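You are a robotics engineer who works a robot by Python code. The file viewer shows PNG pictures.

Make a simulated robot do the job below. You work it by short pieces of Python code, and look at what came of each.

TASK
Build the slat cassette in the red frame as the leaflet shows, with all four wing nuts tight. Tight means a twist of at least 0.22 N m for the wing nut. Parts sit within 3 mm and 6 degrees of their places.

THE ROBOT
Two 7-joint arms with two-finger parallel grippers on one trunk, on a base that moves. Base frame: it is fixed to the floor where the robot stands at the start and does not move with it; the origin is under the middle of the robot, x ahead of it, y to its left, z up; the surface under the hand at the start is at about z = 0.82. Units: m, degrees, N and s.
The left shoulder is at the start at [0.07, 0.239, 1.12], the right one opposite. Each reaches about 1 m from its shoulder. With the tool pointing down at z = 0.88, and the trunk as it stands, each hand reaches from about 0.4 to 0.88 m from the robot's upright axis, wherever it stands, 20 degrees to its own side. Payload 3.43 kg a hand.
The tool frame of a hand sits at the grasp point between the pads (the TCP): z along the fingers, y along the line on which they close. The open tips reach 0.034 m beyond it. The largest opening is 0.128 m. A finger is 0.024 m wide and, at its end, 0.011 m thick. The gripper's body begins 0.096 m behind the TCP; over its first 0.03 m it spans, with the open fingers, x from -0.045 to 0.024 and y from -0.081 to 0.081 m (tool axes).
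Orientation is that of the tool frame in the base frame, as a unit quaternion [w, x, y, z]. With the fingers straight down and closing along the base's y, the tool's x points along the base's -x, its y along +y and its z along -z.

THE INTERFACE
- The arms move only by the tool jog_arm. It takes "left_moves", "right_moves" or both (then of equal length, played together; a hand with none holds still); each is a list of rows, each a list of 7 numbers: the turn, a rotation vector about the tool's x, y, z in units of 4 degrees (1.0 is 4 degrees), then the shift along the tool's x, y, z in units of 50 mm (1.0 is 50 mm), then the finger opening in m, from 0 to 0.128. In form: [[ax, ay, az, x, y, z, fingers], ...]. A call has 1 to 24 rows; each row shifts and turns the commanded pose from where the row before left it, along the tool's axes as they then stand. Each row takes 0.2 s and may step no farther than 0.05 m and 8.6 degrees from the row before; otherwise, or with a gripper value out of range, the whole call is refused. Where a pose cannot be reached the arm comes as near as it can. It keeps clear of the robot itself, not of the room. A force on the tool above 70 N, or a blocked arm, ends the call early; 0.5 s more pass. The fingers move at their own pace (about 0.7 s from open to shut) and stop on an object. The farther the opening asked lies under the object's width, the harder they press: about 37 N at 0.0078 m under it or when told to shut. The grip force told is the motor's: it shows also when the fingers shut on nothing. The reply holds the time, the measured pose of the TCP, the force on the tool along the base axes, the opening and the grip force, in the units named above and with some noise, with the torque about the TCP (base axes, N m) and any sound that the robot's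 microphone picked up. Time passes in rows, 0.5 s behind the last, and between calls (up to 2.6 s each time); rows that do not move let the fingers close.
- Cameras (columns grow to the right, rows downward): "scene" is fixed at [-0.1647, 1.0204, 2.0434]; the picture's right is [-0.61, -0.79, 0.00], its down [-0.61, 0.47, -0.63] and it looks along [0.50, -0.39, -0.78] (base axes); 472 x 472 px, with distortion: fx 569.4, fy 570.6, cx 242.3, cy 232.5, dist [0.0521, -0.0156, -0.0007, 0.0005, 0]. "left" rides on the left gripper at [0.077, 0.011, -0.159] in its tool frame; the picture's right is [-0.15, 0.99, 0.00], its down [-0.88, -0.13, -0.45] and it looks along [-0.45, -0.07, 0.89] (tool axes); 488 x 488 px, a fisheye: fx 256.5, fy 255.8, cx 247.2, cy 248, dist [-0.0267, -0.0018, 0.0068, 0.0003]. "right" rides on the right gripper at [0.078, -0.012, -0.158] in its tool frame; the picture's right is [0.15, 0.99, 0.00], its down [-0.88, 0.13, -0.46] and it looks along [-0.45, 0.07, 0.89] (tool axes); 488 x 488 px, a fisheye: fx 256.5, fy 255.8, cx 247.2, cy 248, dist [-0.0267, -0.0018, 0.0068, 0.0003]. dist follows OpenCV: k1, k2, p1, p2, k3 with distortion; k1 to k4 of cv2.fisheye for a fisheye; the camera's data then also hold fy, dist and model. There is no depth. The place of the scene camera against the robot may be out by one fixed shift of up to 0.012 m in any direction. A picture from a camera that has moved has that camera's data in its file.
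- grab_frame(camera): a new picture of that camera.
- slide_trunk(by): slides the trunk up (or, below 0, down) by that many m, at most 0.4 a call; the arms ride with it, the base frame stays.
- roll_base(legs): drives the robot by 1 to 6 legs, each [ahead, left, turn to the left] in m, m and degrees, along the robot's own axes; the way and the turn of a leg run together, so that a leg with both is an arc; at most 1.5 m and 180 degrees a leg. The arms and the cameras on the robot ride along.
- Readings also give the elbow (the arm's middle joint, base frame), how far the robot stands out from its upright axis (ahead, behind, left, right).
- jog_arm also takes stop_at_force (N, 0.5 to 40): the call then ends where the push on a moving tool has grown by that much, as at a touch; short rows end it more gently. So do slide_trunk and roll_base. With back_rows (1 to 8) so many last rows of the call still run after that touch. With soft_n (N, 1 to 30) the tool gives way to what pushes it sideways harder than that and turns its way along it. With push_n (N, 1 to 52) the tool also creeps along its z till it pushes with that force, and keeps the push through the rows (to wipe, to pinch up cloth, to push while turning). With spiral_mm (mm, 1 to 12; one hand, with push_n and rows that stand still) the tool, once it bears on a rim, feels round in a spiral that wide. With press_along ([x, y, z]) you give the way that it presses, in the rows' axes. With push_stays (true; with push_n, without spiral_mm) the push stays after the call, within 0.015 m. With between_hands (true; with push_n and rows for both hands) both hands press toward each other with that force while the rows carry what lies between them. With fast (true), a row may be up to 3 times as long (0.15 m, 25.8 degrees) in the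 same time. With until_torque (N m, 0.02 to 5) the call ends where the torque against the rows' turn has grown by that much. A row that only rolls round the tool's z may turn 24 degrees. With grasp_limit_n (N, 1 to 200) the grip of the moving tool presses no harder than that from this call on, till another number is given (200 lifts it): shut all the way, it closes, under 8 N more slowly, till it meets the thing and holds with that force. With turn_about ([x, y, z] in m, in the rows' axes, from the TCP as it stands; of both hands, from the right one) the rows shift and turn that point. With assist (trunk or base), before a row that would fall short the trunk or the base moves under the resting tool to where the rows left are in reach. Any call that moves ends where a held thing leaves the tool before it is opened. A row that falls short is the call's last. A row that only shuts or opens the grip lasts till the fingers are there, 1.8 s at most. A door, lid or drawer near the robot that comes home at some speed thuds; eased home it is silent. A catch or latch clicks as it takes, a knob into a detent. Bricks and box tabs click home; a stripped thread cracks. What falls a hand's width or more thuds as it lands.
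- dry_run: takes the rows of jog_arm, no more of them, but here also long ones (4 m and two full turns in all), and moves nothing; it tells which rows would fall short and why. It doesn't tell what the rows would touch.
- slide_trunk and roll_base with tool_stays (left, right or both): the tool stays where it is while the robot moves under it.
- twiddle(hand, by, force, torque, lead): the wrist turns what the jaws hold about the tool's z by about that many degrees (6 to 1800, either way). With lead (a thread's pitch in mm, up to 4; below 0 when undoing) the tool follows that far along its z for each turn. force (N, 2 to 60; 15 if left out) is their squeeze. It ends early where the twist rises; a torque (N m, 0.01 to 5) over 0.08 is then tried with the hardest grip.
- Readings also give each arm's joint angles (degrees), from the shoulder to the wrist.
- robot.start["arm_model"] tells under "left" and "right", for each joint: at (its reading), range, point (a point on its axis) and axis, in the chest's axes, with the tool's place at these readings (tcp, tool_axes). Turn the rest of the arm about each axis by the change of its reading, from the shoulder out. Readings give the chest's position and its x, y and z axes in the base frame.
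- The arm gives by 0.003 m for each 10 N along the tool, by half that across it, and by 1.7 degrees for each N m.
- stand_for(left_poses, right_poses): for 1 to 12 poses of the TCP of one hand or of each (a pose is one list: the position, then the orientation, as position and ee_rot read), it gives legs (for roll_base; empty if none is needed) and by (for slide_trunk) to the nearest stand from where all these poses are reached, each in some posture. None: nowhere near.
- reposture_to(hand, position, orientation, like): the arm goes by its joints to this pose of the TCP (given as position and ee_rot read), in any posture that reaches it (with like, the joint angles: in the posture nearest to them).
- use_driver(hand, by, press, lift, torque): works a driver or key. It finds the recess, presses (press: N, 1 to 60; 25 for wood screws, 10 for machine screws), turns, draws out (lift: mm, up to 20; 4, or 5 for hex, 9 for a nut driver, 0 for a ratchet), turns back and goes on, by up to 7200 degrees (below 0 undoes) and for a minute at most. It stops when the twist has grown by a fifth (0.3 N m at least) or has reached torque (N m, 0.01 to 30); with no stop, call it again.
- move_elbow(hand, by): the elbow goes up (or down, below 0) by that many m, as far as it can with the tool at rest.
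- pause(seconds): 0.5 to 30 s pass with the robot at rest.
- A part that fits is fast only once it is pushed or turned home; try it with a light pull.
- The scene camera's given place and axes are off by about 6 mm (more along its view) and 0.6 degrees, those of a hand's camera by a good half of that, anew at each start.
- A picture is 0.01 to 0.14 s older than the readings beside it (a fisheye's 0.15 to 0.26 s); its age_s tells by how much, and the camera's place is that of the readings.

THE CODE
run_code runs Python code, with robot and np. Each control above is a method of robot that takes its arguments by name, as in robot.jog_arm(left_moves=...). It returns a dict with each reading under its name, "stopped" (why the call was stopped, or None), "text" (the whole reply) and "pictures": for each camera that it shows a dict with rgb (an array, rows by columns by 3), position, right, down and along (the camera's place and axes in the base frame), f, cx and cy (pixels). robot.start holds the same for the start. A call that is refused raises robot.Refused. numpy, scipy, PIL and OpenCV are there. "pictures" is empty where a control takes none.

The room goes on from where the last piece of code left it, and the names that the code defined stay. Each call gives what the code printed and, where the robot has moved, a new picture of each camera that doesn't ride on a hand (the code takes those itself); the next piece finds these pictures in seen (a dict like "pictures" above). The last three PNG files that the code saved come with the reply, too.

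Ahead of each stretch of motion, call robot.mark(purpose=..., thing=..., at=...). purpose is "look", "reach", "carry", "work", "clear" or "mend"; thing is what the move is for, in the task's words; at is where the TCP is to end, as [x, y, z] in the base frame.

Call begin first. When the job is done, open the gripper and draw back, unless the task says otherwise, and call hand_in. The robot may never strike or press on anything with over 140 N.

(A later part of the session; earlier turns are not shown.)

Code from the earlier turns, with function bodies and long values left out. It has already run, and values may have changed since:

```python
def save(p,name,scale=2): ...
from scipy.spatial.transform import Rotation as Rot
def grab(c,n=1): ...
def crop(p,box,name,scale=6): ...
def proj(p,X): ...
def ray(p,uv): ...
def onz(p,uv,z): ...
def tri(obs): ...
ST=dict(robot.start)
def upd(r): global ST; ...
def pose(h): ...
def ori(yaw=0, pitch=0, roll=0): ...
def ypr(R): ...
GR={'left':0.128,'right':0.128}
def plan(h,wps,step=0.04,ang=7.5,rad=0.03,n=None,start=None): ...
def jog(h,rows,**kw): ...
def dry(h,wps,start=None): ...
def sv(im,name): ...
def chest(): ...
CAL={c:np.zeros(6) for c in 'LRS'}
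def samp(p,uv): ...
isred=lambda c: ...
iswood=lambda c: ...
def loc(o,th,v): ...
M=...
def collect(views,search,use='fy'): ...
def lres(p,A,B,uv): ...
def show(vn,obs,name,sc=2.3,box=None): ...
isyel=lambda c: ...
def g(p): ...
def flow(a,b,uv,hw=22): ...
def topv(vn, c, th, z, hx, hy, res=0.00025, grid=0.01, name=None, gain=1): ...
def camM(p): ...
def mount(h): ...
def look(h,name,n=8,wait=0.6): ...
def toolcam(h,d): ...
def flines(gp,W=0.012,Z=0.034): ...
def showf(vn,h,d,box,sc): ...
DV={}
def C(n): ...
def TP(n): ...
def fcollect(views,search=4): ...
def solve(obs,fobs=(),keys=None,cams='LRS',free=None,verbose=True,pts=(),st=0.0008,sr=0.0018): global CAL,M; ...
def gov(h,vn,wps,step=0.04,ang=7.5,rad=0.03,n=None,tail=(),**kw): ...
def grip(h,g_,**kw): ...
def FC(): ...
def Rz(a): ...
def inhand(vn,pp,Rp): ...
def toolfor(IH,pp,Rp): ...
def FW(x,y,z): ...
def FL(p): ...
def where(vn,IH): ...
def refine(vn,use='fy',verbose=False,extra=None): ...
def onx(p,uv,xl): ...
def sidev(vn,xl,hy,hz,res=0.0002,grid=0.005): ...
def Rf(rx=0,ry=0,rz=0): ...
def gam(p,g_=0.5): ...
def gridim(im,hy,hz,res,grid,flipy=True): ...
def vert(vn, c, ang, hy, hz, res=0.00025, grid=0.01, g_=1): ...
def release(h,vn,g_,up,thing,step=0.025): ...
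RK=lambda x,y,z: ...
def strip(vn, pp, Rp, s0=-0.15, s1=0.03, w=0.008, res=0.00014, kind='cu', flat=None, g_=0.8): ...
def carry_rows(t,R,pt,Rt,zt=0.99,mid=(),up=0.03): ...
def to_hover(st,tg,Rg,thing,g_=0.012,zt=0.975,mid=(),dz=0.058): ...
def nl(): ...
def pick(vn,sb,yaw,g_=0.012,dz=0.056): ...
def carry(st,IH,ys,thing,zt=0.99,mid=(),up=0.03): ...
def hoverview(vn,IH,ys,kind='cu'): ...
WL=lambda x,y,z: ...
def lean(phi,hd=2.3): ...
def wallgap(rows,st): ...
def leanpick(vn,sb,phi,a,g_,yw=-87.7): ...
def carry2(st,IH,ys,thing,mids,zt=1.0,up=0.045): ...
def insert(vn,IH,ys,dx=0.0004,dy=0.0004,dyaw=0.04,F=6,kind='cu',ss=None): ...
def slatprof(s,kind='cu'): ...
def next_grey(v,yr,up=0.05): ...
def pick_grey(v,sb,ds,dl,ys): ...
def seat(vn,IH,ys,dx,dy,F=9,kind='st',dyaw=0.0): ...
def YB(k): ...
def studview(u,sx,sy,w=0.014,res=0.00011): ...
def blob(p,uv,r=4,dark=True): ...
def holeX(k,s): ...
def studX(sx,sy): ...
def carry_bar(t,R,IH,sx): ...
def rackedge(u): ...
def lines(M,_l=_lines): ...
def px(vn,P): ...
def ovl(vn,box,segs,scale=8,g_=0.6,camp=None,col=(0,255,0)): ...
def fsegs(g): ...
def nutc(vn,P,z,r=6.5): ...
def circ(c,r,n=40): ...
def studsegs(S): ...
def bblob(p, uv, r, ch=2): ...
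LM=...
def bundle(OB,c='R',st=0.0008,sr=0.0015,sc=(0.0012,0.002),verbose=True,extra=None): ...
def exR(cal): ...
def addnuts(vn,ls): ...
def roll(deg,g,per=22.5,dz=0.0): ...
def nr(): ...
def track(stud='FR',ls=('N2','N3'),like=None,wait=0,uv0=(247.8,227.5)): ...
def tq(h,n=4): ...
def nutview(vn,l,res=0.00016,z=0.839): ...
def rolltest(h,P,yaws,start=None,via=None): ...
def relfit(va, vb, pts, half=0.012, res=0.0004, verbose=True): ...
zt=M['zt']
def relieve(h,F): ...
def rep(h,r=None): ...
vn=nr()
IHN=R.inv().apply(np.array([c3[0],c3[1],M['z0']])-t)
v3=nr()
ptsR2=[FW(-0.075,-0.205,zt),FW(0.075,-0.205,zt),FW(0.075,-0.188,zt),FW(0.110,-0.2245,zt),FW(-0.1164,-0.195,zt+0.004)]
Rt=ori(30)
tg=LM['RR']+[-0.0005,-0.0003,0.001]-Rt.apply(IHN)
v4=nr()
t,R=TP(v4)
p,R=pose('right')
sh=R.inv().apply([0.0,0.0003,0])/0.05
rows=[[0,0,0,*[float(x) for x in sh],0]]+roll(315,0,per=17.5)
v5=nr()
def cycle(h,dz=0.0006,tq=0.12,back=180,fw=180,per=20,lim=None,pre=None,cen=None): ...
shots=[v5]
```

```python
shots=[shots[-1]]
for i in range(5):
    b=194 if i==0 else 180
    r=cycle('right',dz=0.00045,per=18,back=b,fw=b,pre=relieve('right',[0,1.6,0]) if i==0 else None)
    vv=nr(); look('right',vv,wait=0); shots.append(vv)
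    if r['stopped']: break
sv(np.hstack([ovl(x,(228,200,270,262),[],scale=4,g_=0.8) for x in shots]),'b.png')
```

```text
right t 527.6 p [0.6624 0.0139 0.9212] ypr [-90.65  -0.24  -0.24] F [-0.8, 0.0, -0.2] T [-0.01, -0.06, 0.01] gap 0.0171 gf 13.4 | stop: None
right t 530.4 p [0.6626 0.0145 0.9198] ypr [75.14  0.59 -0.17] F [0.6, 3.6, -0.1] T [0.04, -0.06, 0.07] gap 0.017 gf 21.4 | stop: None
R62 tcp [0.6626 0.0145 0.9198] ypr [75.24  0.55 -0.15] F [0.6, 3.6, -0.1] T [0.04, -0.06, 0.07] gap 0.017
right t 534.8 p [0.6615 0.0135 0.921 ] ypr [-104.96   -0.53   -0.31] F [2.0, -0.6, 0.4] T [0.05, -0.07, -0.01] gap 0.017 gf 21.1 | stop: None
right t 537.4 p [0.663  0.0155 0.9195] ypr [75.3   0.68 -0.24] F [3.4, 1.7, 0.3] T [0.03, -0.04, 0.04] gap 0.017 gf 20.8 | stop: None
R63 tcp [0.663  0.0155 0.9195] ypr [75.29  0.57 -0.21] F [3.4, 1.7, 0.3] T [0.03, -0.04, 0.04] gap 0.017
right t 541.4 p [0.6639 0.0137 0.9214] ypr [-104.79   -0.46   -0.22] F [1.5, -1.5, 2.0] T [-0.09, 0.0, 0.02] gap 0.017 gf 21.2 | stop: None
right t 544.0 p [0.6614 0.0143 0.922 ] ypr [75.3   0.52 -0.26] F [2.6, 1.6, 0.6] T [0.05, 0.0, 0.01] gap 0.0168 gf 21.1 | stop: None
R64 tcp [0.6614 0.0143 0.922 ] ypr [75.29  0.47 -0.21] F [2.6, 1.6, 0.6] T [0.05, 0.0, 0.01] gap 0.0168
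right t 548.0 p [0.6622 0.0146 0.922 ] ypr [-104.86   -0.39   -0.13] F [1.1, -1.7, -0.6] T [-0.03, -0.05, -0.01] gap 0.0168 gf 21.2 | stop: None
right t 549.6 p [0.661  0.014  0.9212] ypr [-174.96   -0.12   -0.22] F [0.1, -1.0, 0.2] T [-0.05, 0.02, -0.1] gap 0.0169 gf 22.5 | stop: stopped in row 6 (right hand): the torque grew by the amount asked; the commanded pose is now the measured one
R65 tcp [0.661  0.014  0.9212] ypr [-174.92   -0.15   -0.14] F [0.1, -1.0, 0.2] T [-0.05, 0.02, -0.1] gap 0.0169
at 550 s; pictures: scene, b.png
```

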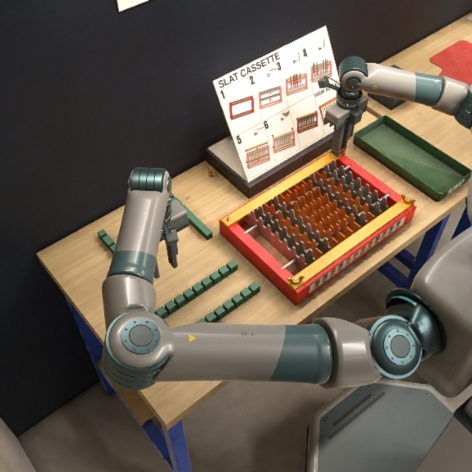

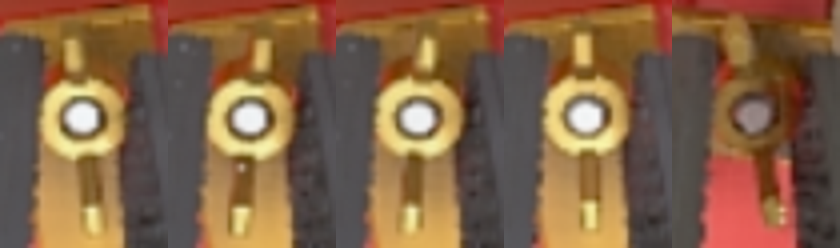

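```python
y0=ypr(pose('right')[1])[0]
r=jog('right',roll(34,0,per=2),until_torque=0.45)
print('turned',(y0-ypr(pose('right')[1])[0])%360)
if r['stopped']:
    r=jog('right',roll(1.3,0,per=0.65)); T1=tq('right',1)
vv=nr(); look('right',vv,wait=0)
sv(np.hstack([ovl(x,(210,185,290,270),[],scale=7,g_=0.7) for x in (shots[-1],vv)]),'b.png'); save(globals()[vv],'a.png')
```

```text
right t 554.8 p [0.6614 0.0141 0.9212] ypr [157.99  -0.32  -0.18] F [1.9, -0.9, -0.1] T [-0.02, 0.0, 0.13] gap 0.0169 gf 23.2 | stop: stopped in row 15 (right hand): the torque grew by the amount asked; the commanded pose is now the measured one
turned 27.049999999999955
right t 555.7 p [0.6614 0.0142 0.9212] ypr [157.74  -0.32  -0.18] F [1.8, -1.3, 0.6] T [-0.01, -0.02, 0.37] gap 0.0169 gf 22.7 | stop: None
  torque [-0.08 -0.11  0.32] [0.32] F [ 2.  -1.5 -0.2] yaw 157.51 gap 0.0169
R66 tcp [0.6614 0.0142 0.9212] ypr [157.37  -0.26  -0.05] F [1.9, -0.8, 0.0] T [-0.08, -0.11, 0.32] gap 0.0169
at 556 s; pictures: scene, b.png, a.png
```

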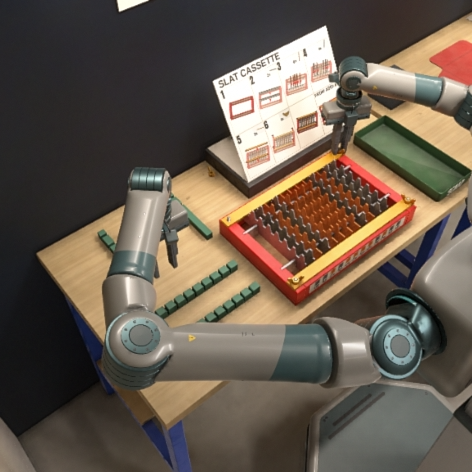

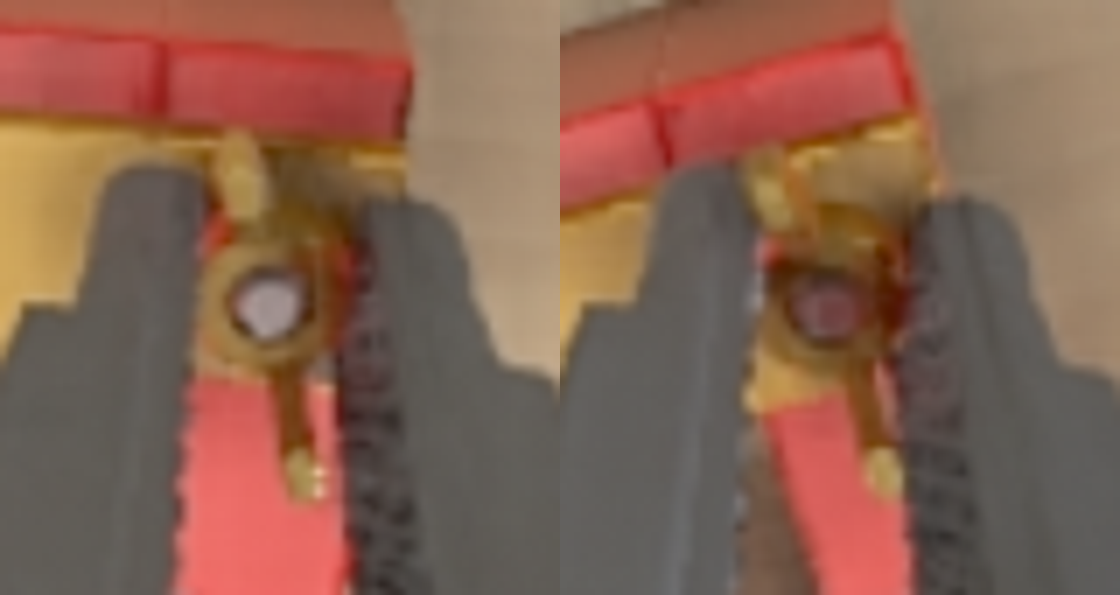

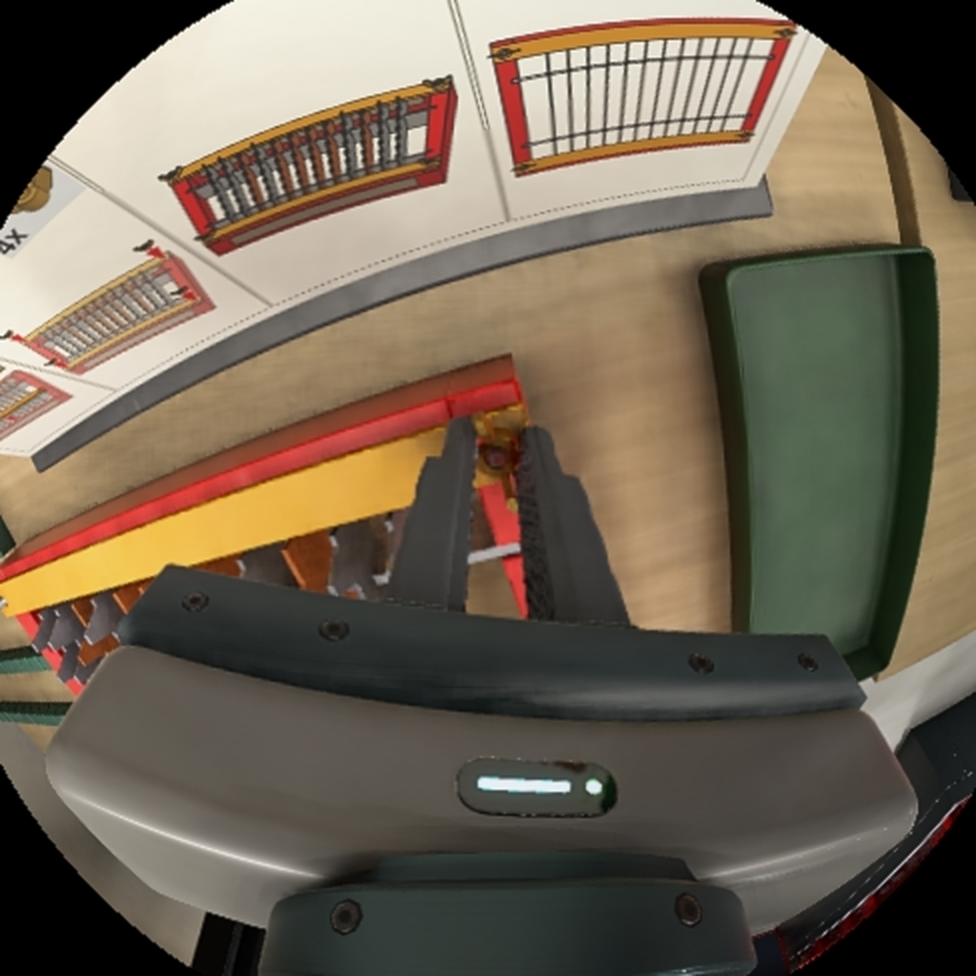

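```python
P4=np.array([0.875,0.345,0.83])
cands=[]
for n_ in list(globals().keys()):
    if n_[0] in 'LRS' and n_[1:].isdigit() and isinstance(globals()[n_],dict) and 'rgb' in globals()[n_]:
        try:
            c_=C(n_); uv=proj(c_,P4)[0]; d=np.linalg.norm(c_['position']-P4)
            if 0<uv[0]<488 and 0<uv[1]<(330 if n_[0]!='S' else 472) and np.hypot(uv[0]-247,uv[1]-248)<270: cands.append((round(d,3),n_,np.round(uv)))
        except Exception as e: pass
cands.sort(key=lambda x:x[0]); print(cands[:14])
ims=[]
for d,n_,uv in cands[:6]:
    u=uv.astype(int); ims.append(ovl(n_,(u[0]-55,u[1]-55,u[0]+55,u[1]+55),[circ(P4,0.009)],scale=3,camp=C(n_),g_=0.8))
while len(ims)<6: ims.append(ims[-1]*0)
sv(np.vstack([np.hstack(ims[:3]),np.hstack(ims[3:6])]),'a.png')
S10=grab('scene',16); crop(S10,(170,90,290,210),'b.png',8)
```

```text
[(np.float64(0.322), 'L25', array([380.,  36.])), (np.float64(0.322), 'L62', array([438.,  97.])), (np.float64(0.329), 'L61', array([432.,  98.])), (np.float64(0.342), 'L60', array([425.,  97.])), (np.float64(0.36), 'L10', array([470., 112.])), (np.float64(0.379), 'L8', array([456., 115.])), (np.float64(0.379), 'L9', array([456., 116.])), (np.float64(0.38), 'L7', array([455., 114.])), (np.float64(0.39), 'L6', array([449., 117.])), (np.float64(0.402), 'L5', array([442., 118.])), (np.float64(0.505), 'R1', array([384., 131.])), (np.float64(0.574), 'L2', array([309., 317.])), (np.float64(0.812), 'L1', array([109., 327.])), (np.float64(1.736), 'S0', array([207., 172.]))]
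at 556 s; pictures: a.png, b.png
```

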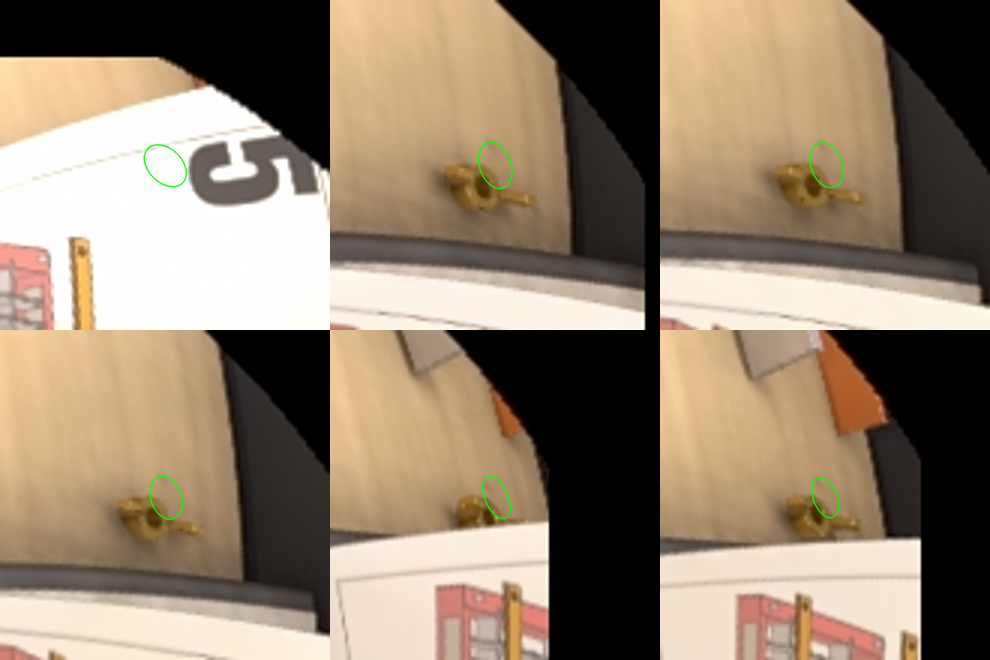

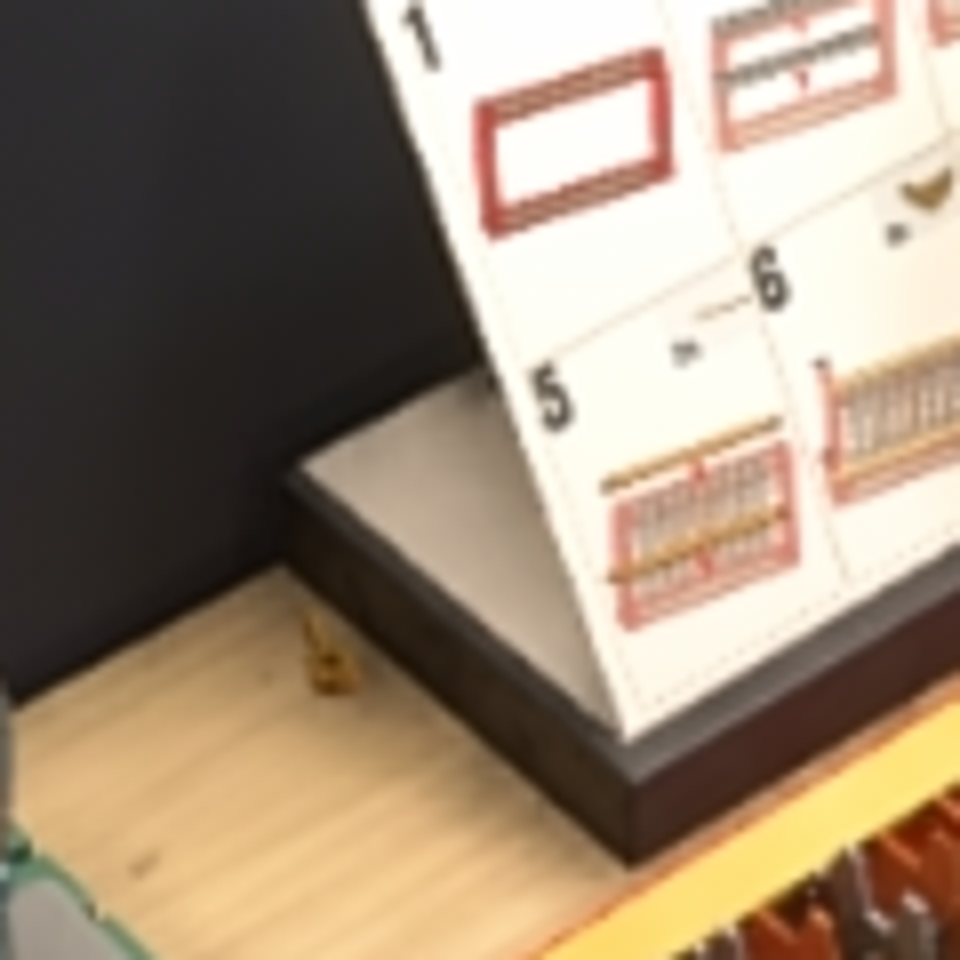

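```python
DV['S10']=DV.get('S0',np.zeros(6))*0
ims=[topv(x,(0,0),0,0.83,(0.82,0.96),(0.27,0.38),res=0.0003)[:465,:365] for x in('L62','L5','S10')]
sv(np.hstack(ims),'a.png')
save(L62,'b.png')
# scene pixel picks (from the 8x crop at 170,90)
sp=lambda x,y: np.array([170+x/8-0.5,90+y/8-0.5])
cS=C('S10')
print('stand front-left bottom',onz(cS,sp(632,865),M['z0']),'side bottom at wall',onz(cS,sp(283,562),M['z0']),'table rear edge',onz(cS,sp(20,705),M['z0']))
print('nut hub top',onz(cS,sp(332,668),0.83))
print('check RL stud',proj(cS,LM['RL']),'FL',proj(cS,LM['FL']))
crop(S10,(190,10,300,230),'c.png',4)
```

```text
stand front-left bottom [[0.72340099 0.30201266 0.8186838 ]] side bottom at wall [[0.932275   0.31182116 0.8186838 ]] table rear edge [[0.9280172 0.4359196 0.8186838]]
nut hub top [[0.86355825 0.33679362 0.83      ]]
check RL stud [[228.06013439 216.56484215]] FL [[295.42483697 279.05008292]]
at 556 s; pictures: a.png, b.png, c.png
```

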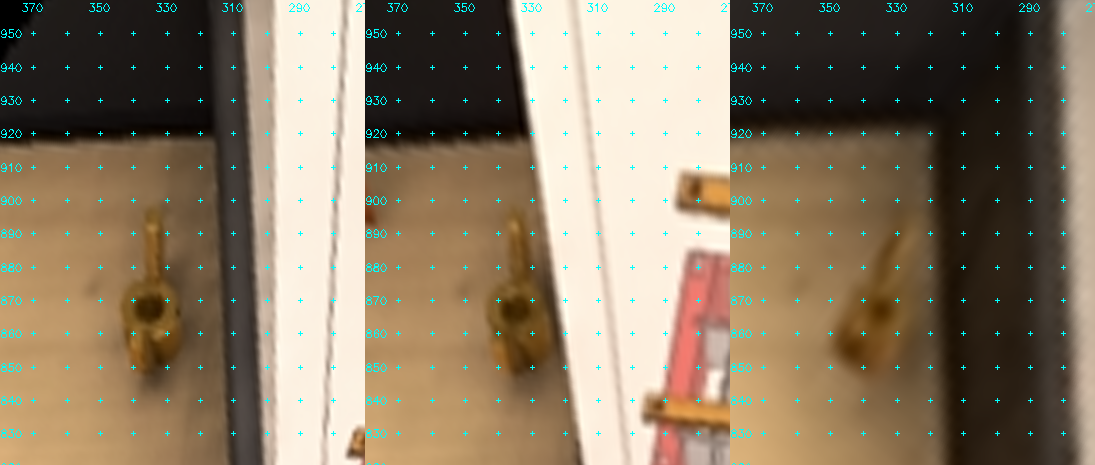

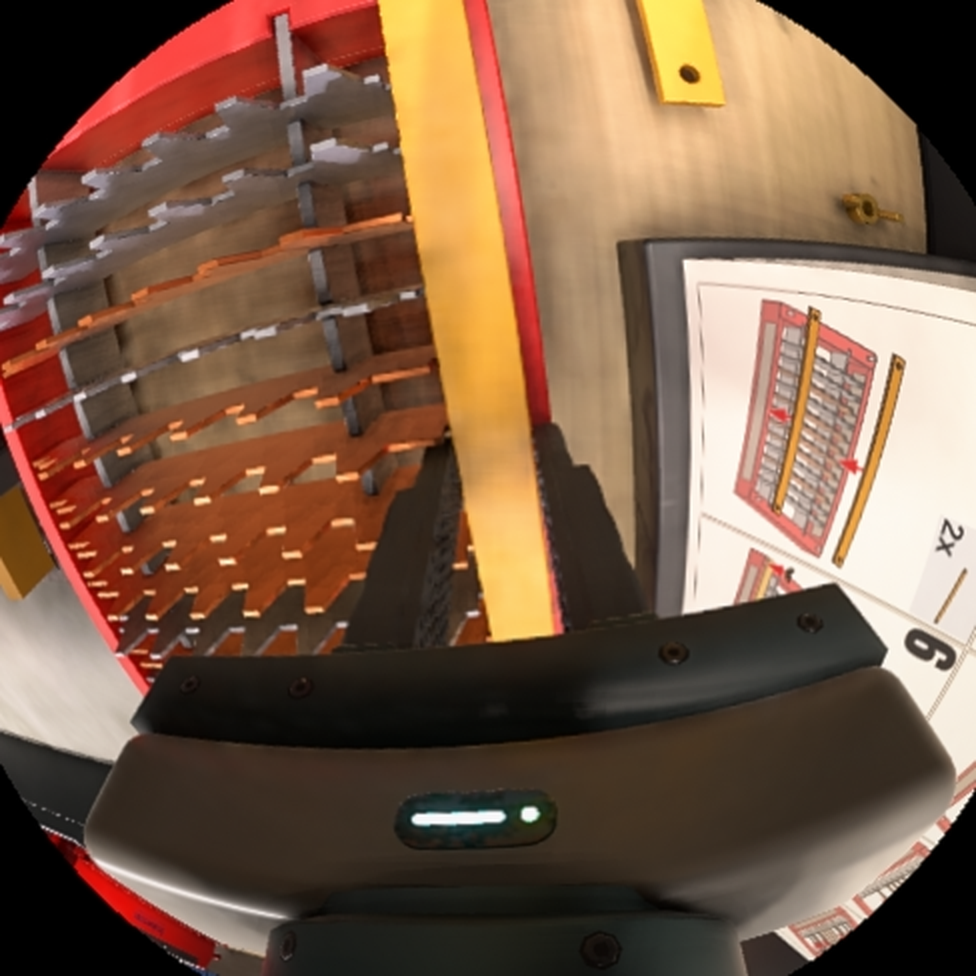

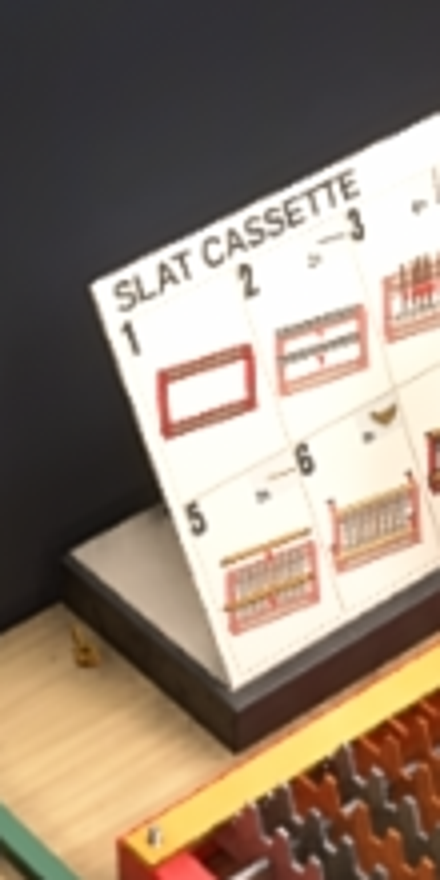

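```python
t=np.array([LM['RR'][0],LM['RR'][1],0.9212]); p,R=pose('right')
parkR=np.array([0.50,-0.12,1.03])
robot.mark(purpose='clear',thing='wing nut',at=[0.50,-0.12,1.03])
GR['right']=0.036
a=t+[0,0,0.026]
rows=[[0,0,0,0,0,0,0.036]]+plan('right',[(a,R,0.036)],step=0.015,start=(t,R))
rows+=plan('right',[(t+[0,0,0.065],R,0.036),(parkR,R,0.036)],step=0.04,rad=0.035,start=(a,R))
print(robot.dry_run(right_moves=rows)['text'])
jog('right',rows,grasp_limit_n=200)
robot.mark(purpose='reach',thing='wing nut',at=[0.62,0.69,1.02])
r=upd(robot.roll_base(legs=[[0.08,0,0]])); print(r['stopped'],ST['robot x, y, heading'],ST['chest position']); rep('left',r); rep('right')
vl=nl(); look('left',vl,n=12,wait=0.5); vv=nr(); look('right',vv,wait=0)
sv(np.hstack([globals()[vl]['rgb'],globals()[vv]['rgb']]),'a.png')
```

```text
every row is in reach
right t 559.2 p [ 0.4975 -0.1189  1.0281] ypr [157.04  -0.18  -0.27] F [-0.5, 1.1, -0.9] T [-0.01, 0.0, -0.05] gap 0.0365 gf 0.1 | stop: None
None [0.0716, 0.2793, -0.2] [0.0741, 0.28, 1.1352]
left t 561.0 p [0.619  0.6913 1.0221] ypr [-0.11 -0.    0.11] F [-0.4, 0.4, 0.2] T [0.02, 0.01, -0.01] gap 0.0366 gf 0.1 | stop: None
right t 561.0 p [ 0.5773 -0.1177  1.0297] ypr [157.15  -0.18  -0.27] F [-0.1, -0.9, 0.4] T [0.0, -0.01, -0.01] gap 0.0365 gf 0.1 | stop: None
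L71 tcp [0.6203 0.6921 1.0211] ypr [-0.22 -0.05  0.05] F [0.2, -0.7, 0.6] T [-0.03, 0.0, -0.01] gap 0.0366
R67 tcp [ 0.5788 -0.1169  1.0287] ypr [157.03  -0.26  -0.11] F [-0.5, 0.4, -1.2] T [0.0, -0.01, 0.0] gap 0.0365
at 562 s; pictures: scene, a.png
```

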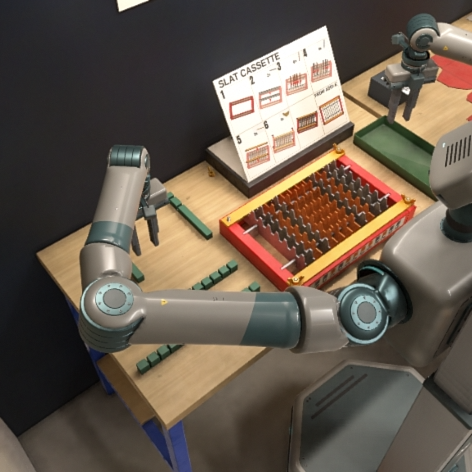

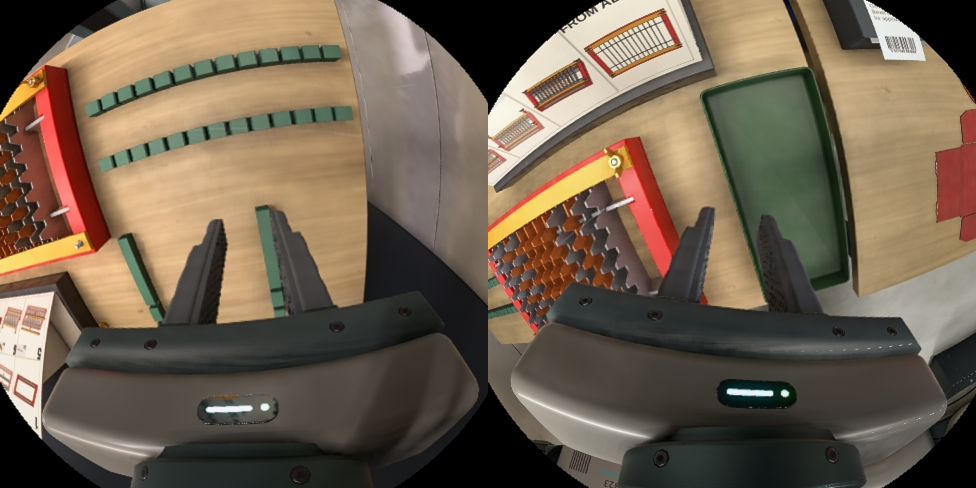

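```python
DV[vl]=np.zeros(6)
ims=[]
for l in('FL','RL'):
    u=np.round(proj(C(vl),LM[l])[0]).astype(int); ims.append(ovl(vl,(u[0]-16,u[1]-16,u[0]+16,u[1]+16),studsegs(LM[l]),scale=12,camp=C(vl),g_=1))
sv(np.hstack(ims),'a.png')
# leaflet's left edge: scene rays and left-camera rays
cS=C('S10')
sA=np.array([190+92/4-0.5,10+286/4-0.5]); sB=np.array([190+232/4-0.5,10+690/4-0.5])
print('bottom-left corner',tri([(cS,sB),(C('L62'),np.array([684/2,260/2]))]))
for y in(0.295,0.30,0.305,0.31):
    d=ray(cS,sA)[0]; s=(y-cS['position'][1])/d[1]; print('top-left if y=',y,np.round(cS['position']+s*d,3))
def planeN(c,a,b): 
    n=np.cross(ray(c,a)[0],ray(c,b)[0]); return n/np.linalg.norm(n),c['position']
n1,o1=planeN(C('L62'),np.array([342,130.]),np.array([487,144.])); d=ray(cS,sA)[0]; s=((o1-cS['position'])@n1)/(d@n1); print('top-left',cS['position']+s*d)
save(globals()[vl],'b.png')
```

```text
bottom-left corner (array([0.73459126, 0.29781875, 0.87185618]), [array([0.01, 0.01]), array([ 0.05, -0.03])])
top-left if y= 0.295 [0.896 0.295 1.121]
top-left if y= 0.3 [0.889 0.3   1.127]
top-left if y= 0.305 [0.881 0.305 1.134]
top-left if y= 0.31 [0.874 0.31  1.14 ]
top-left [0.87631796 0.30846116 1.13809469]
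at 562 s; pictures: a.png, b.png
```

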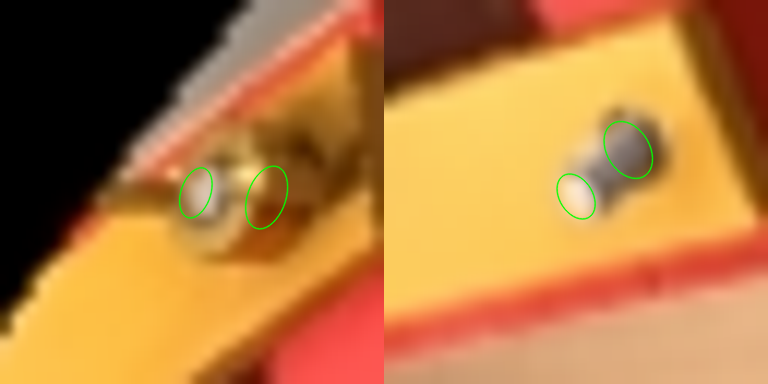

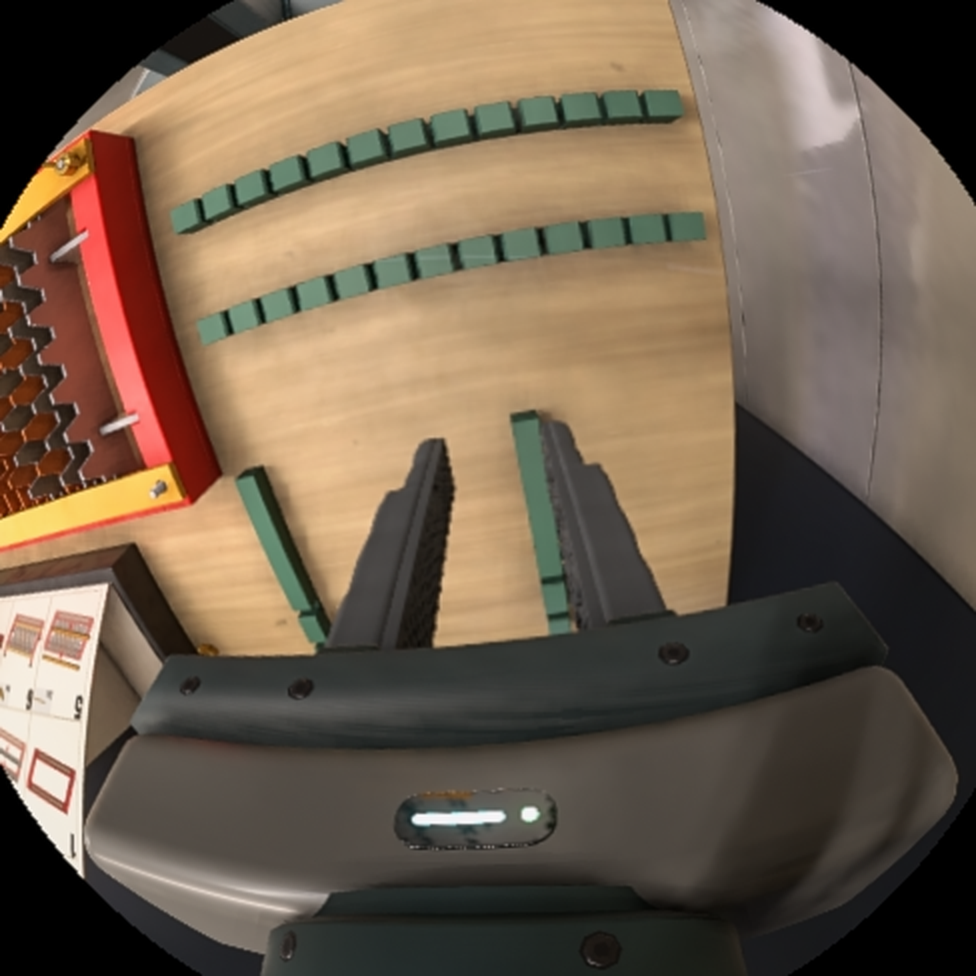

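```python
def handpts(g):
    P=[[x,y,z] for x in np.linspace(-0.047,0.026,5) for y in np.linspace(-0.064,0.064,9) for z in np.linspace(-0.096,-0.17,5)]
    P+=[[0.055*np.cos(a),0.055*np.sin(a),z] for a in np.linspace(0,6.28,16) for z in np.linspace(-0.17,-0.30,8)]
    P+=[[x,s*(g/2+w),z] for x in(-.012,.012) for s in(-1,1) for z,w in[(0.034,0),(0.034,.011),(-0.01,.016),(-0.05,.016),(-0.096,.018)]]
    P+=[[x,y,z] for x in(0.06,0.11) for y in(-0.02,0.04) for z in(-0.15,-0.2)]
    return np.array(P)
A_,B_=np.array([0.735,0.298,0.872]),np.array([0.876,0.308,1.138])
def clear(p,R,g):
    X=p+R.apply(handpts(g)); u=(B_-A_); Ls=np.linalg.norm(u); u=u/Ls; w=np.array([np.sin(np.radians(2.3)),-np.cos(np.radians(2.3)),0])
    a=np.clip((X-A_)@u,0,Ls); b=np.clip((X-A_)@w,0,0.42); dl=np.linalg.norm(X-A_-np.outer(a,u)-np.outer(b,w),axis=1).min()
    dw=(0.030-loc((0,0),-2.3,X-[0.9,0.6,0])[:,0]).min()
    Q=loc((0,0),-2.3,X-[0.867,0.311,0]); ds=np.linalg.norm(np.maximum(np.stack([-0.145-Q[:,0],Q[:,1],Q[:,2]-0.872],1),0),axis=1).min()
    return np.round(np.array([dl,dw,ds,X[:,2].min()-M['z0']])*1e3,1)
def pathclear(rows,st):
    p,R=st; out=[]
    for r_ in rows:
        p=p+R.apply(np.array(r_[3:6])*0.05); R=R*Rot.from_rotvec(np.radians(np.array(r_[:3])*4)); out.append(clear(p,R,r_[6]))
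    return np.min(out,0)
G4=np.array([0.8672,0.3350,M['z0']+0.015])
for pit,rl in[(8,0),(10,3),(12,0),(12,3),(12,5),(15,3)]:
    Rg=ori(-96.7,pit,rl); tg=G4-Rg.apply([0,0,0.0248]); print(pit,rl,np.round(tg,4),'leaflet,wall,stand,table',clear(tg,Rg,0.052))
Rg=ori(-96.7,12,4); tg=G4-Rg.apply([0,0,0.0248]); pre=tg-Rg.apply([0,0,0.045])+[-0.006,0.012,0]
st=TP(vl)
wps=[([0.80,0.43,0.975],ori(-90,12,4),0.052),(pre,Rg,0.052)]
rows=plan('left',wps,step=0.04,ang=8,rad=0.06,start=st); print(len(rows),pathclear(rows,st),pre)
dry('left',wps+[(tg,Rg,0.052)],start=st)
```

```text
8 0 [0.8676 0.3384 0.8582] leaflet,wall,stand,table [12.2  1.9  5.2  4.2]
10 3 [0.8664 0.3394 0.8581] leaflet,wall,stand,table [19.1  9.2  5.2  2. ]
12 0 [0.8678 0.3401 0.8579] leaflet,wall,stand,table [24.8 -0.1  4.7  3.5]
12 3 [0.8665 0.3403 0.8579] leaflet,wall,stand,table [23.9  8.5  5.   1.6]
12 5 [0.8657 0.3404 0.8578] leaflet,wall,stand,table [22.8 12.8  5.3  0.4]
15 3 [0.8667 0.3415 0.8576] leaflet,wall,stand,table [29.6  7.6  4.8  1.1]
16 [38.5 17.8 27.1 44.9] [0.85805328 0.36194609 0.90179219]
every row is in reach
at 562 s; pictures: scene
```

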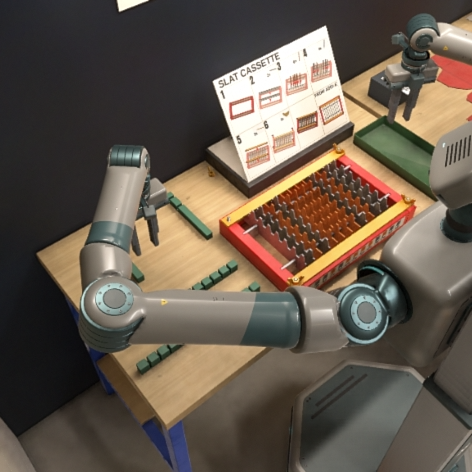

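```python
robot.mark(purpose='reach',thing='wing nut',at=[round(float(x),4) for x in pre])
r=jog('left',rows)
print(ST['left_joint angles'],ST['left_elbow'])
va=nl(); look('left',va,n=16); DV[va]=np.zeros(6); save(globals()[va],'a.png')
sv(np.hstack([topv(va,(0,0),0,z,(0.83,0.95),(0.30,0.37),res=0.00016)[:748,:436] for z in(0.83,0.839)]),'b.png')
```

```text
left t 565.3 p [0.8582 0.3612 0.9018] ypr [-96.53  12.07   3.88] F [-0.4, 0.2, 1.1] T [-0.01, -0.01, 0.0] gap 0.0521 gf 0.0 | stop: None
[94.1, 15.2, -98.3, 54.8, 105.5, -76.4, -58.2] [0.5619, 0.5991, 1.1545]
L72 tcp [0.8585 0.3608 0.9017] ypr [-96.5   12.01   4.06] F [0.7, 0.5, -0.1] T [0.0, 0.0, -0.04] gap 0.0521
at 566 s; pictures: scene, a.png, b.png
```

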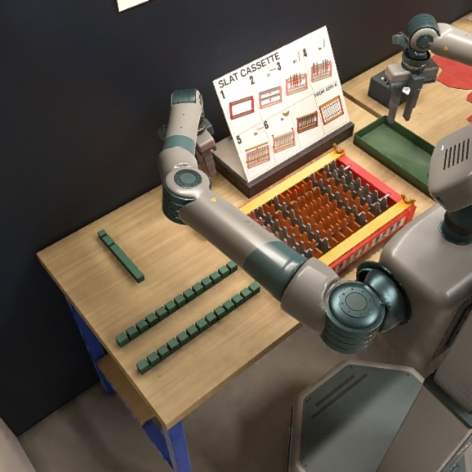

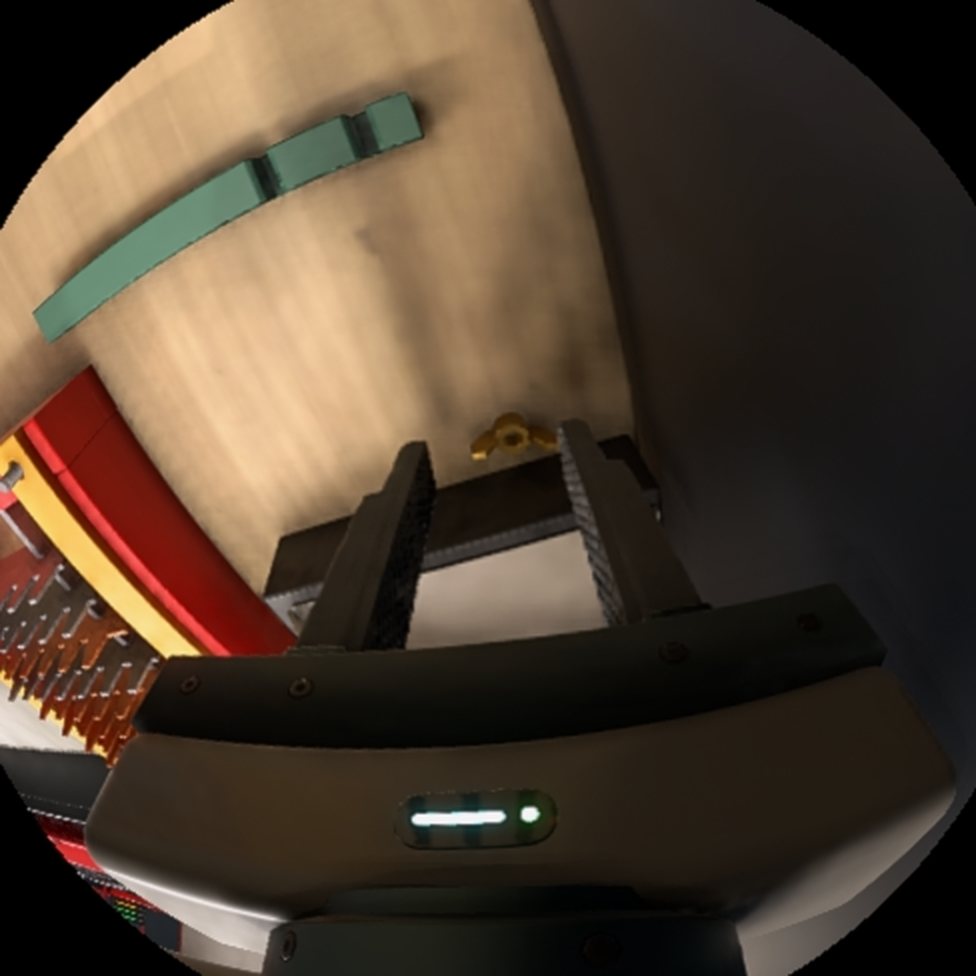

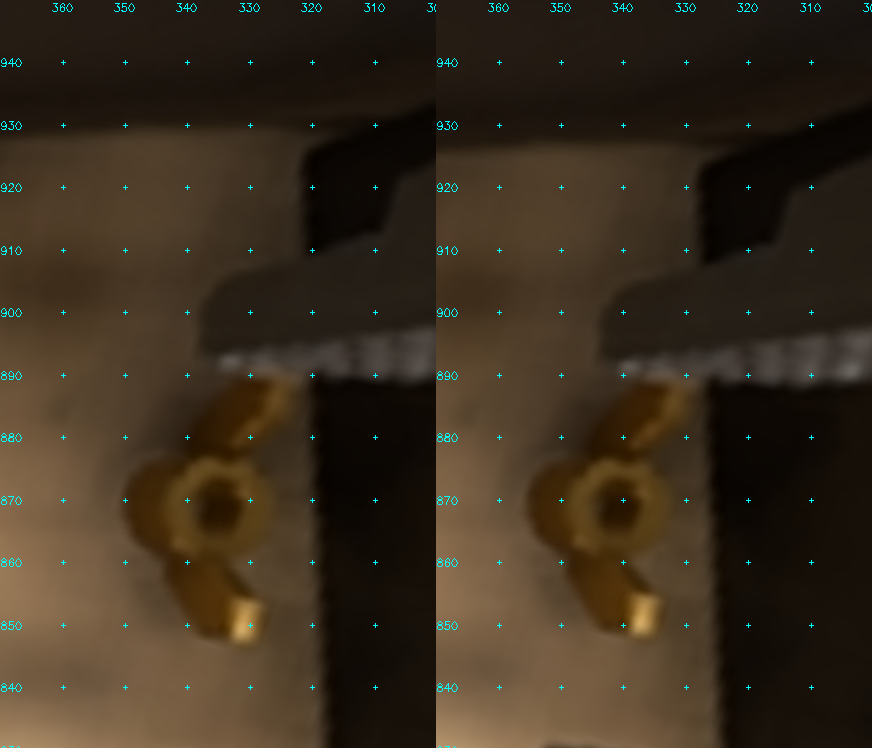

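```python
c4,uv=nutc(va,(0.8688,0.3352),0.8299,r=6); print(c4,uv)
Rg=ori(-97.5,12,4); G4=np.array([0.8688,0.3352+0.0015,M['z0']+0.0155]); tg=G4-Rg.apply([0,0,0.0248]); print(tg,clear(tg,Rg,0.052))
st=TP(va); wps=[(tg-Rg.apply([0,0,0.022]),Rg,0.052),(tg,Rg,0.052)]
rows=plan('left',wps,step=0.008,rad=0.008,start=st); print(pathclear(rows,st))
robot.mark(purpose='reach',thing='wing nut',at=[round(float(x),4) for x in tg])
r=jog('left',rows,stop_at_force=3.5)
vb=nl(); look('left',vb,n=16); DV[vb]=np.zeros(6)
tcl=toolcam('left',CAL['L'])
sv(ovl(vb,(190,185,310,285),fsegs(0.052),camp=tcl,g_=0.55),'a.png')
sv(np.hstack([topv(vb,(0,0),0,z,(0.83,0.91),(0.30,0.37),res=0.00016,gain=1.8)[:498,:436] for z in(0.83,0.839)]),'b.png'); print(TP(vb)[0])
```

```text
[0.86873972 0.33513115 0.8299    ] [255.90310869 219.22991373]
[0.86775622 0.34202545 0.85838277] [26.1  8.4  6.3  1.5]
[26.   8.4  6.3  1.5]
left t 569.3 p [0.8667 0.342  0.8598] ypr [-97.33  12.05   3.8 ] F [0.4, 0.7, -0.8] T [0.03, -0.01, -0.05] gap 0.0521 gf 0.1 | stop: None
L73 tcp [0.8668 0.342  0.8594] ypr [-97.39  12.09   3.75] F [-0.7, 0.0, -0.2] T [0.0, 0.03, 0.01] gap 0.0521
[0.86617439 0.34147955 0.85962602]
at 570 s; pictures: scene, a.png, b.png
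```

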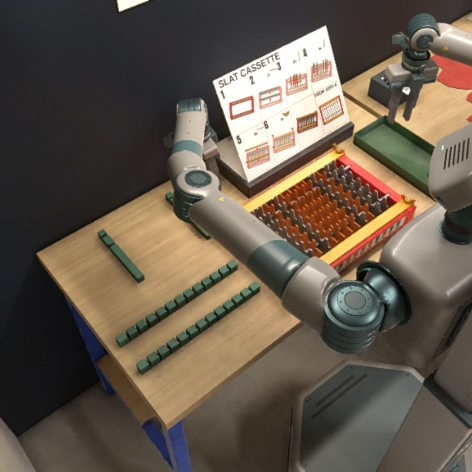

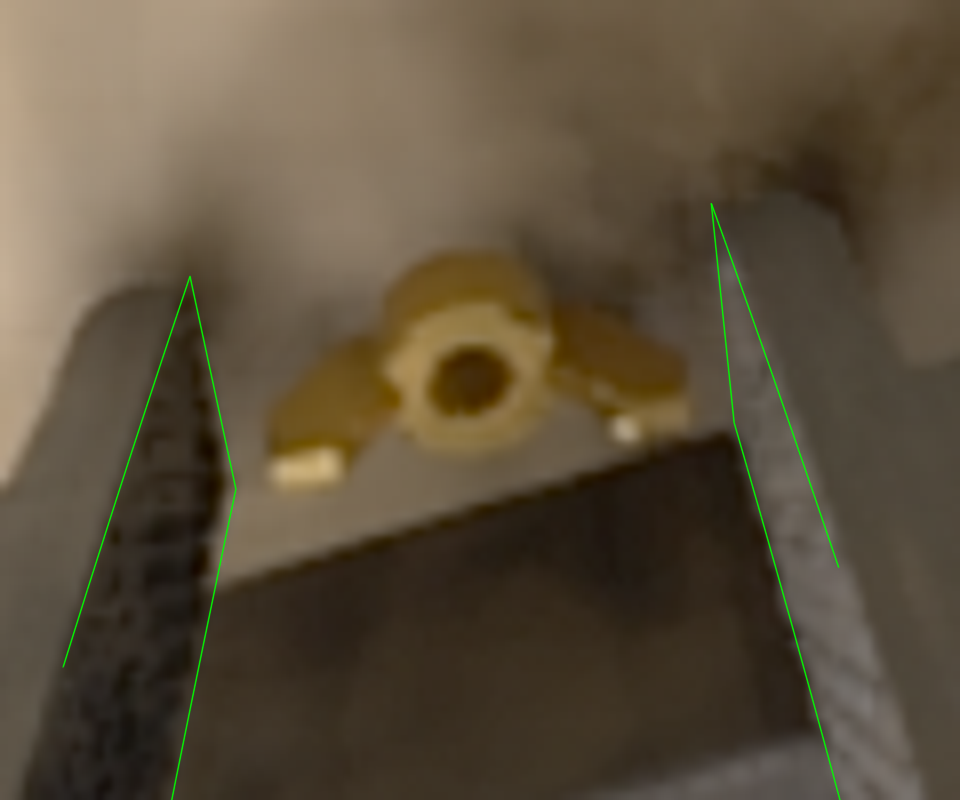

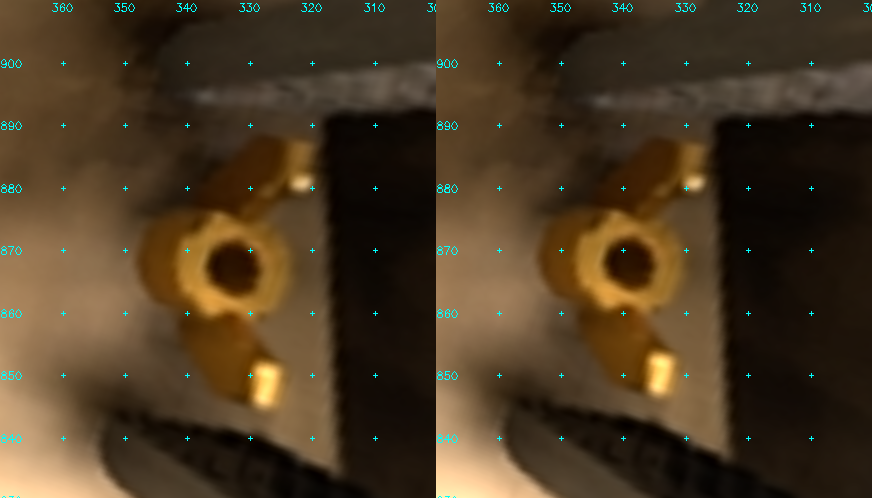

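```python
jog('left',[[0,0,0,0,0,0,0]],grasp_limit_n=15)
vc=nl(); look('left',vc,n=16,wait=0.5); DV[vc]=np.zeros(6)
sv(np.hstack([ovl(x,(205,200,295,260),[],scale=6,g_=0.6) for x in (vb,vc)]),'a.png')
sv(np.hstack([topv(vc,(0,0),0,z,(0.83,0.91),(0.30,0.37),res=0.00016,gain=1.8)[:498,:436] for z in(0.83,0.839)]),'b.png'); print(TP(vc)[0])
```

```text
left t 571.0 p [0.8672 0.3432 0.8585] ypr [-97.31  11.9    3.62] F [-0.2, 0.8, 0.0] T [0.0, -0.02, 0.0] gap 0.0408 gf 13.2 | stop: None
L74 tcp [0.8672 0.343  0.8585] ypr [-97.46  11.97   3.53] F [0.5, -0.2, 0.2] T [0.04, -0.03, -0.03] gap 0.0408
[0.86756886 0.34227392 0.85889429]
at 571 s; pictures: scene, a.png, b.png
```

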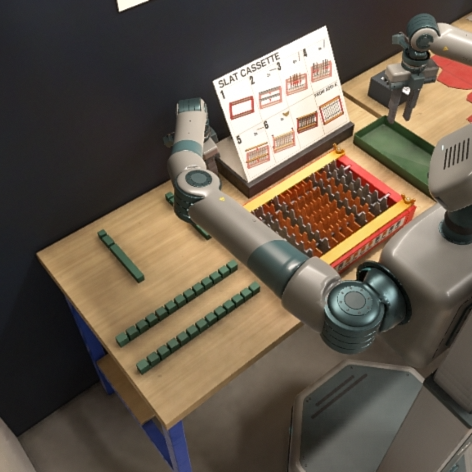

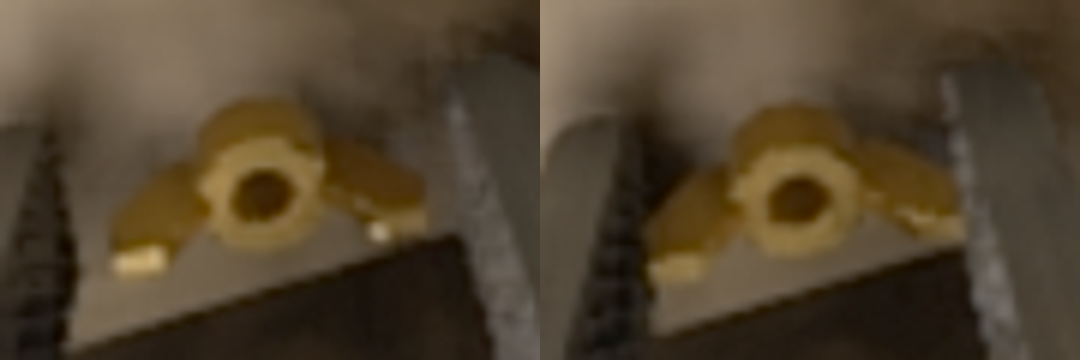

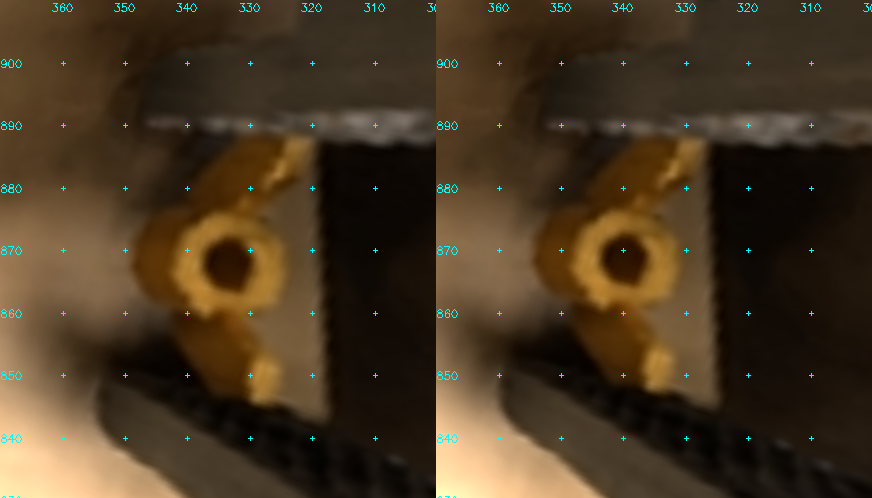

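```python
sv(np.hstack([topv(x,(0,0),0,M['z0'],(0.66,0.95),(0.29,0.56),res=0.0006,gain=1.2)[:482,:449] for x in(va,vc)]),'a.png')
DV[va]=np.zeros(6); refine(va,use='f',verbose=True); print(TP(va)[0],nutc(va,(0.8688,0.3352),0.8299,r=6)[0])
u=np.round(proj(C(va),LM['RL'])[0]).astype(int); print(u)
a=ovl(va,(0,u[1]-60,60,u[1]+20),studsegs(LM['RL'])+[[FW(0.1553,0.2245,M['z0']),FW(0.1553,0.2245,zt),FW(0.1553,0.15,zt)]],scale=8,camp=C(va),g_=1)
d_=DV[va].copy(); DV[va]=np.zeros(6)
b=ovl(va,(0,u[1]-60,60,u[1]+20),studsegs(LM['RL'])+[[FW(0.1553,0.2245,M['z0']),FW(0.1553,0.2245,zt),FW(0.1553,0.15,zt)]],scale=8,camp=C(va),g_=1)
sv(np.hstack([a,b]),'b.png')
```

```text
L72 [-0.31  0.15 -0.27] [-0.025 -0.042  0.03 ] sd [1.   0.66 0.96] [0.1  0.11 0.11]
[0.85907706 0.36138599 0.90217045] [0.86823327 0.33500956 0.8299    ]
[  1 244]
at 571 s; pictures: a.png, b.png
```

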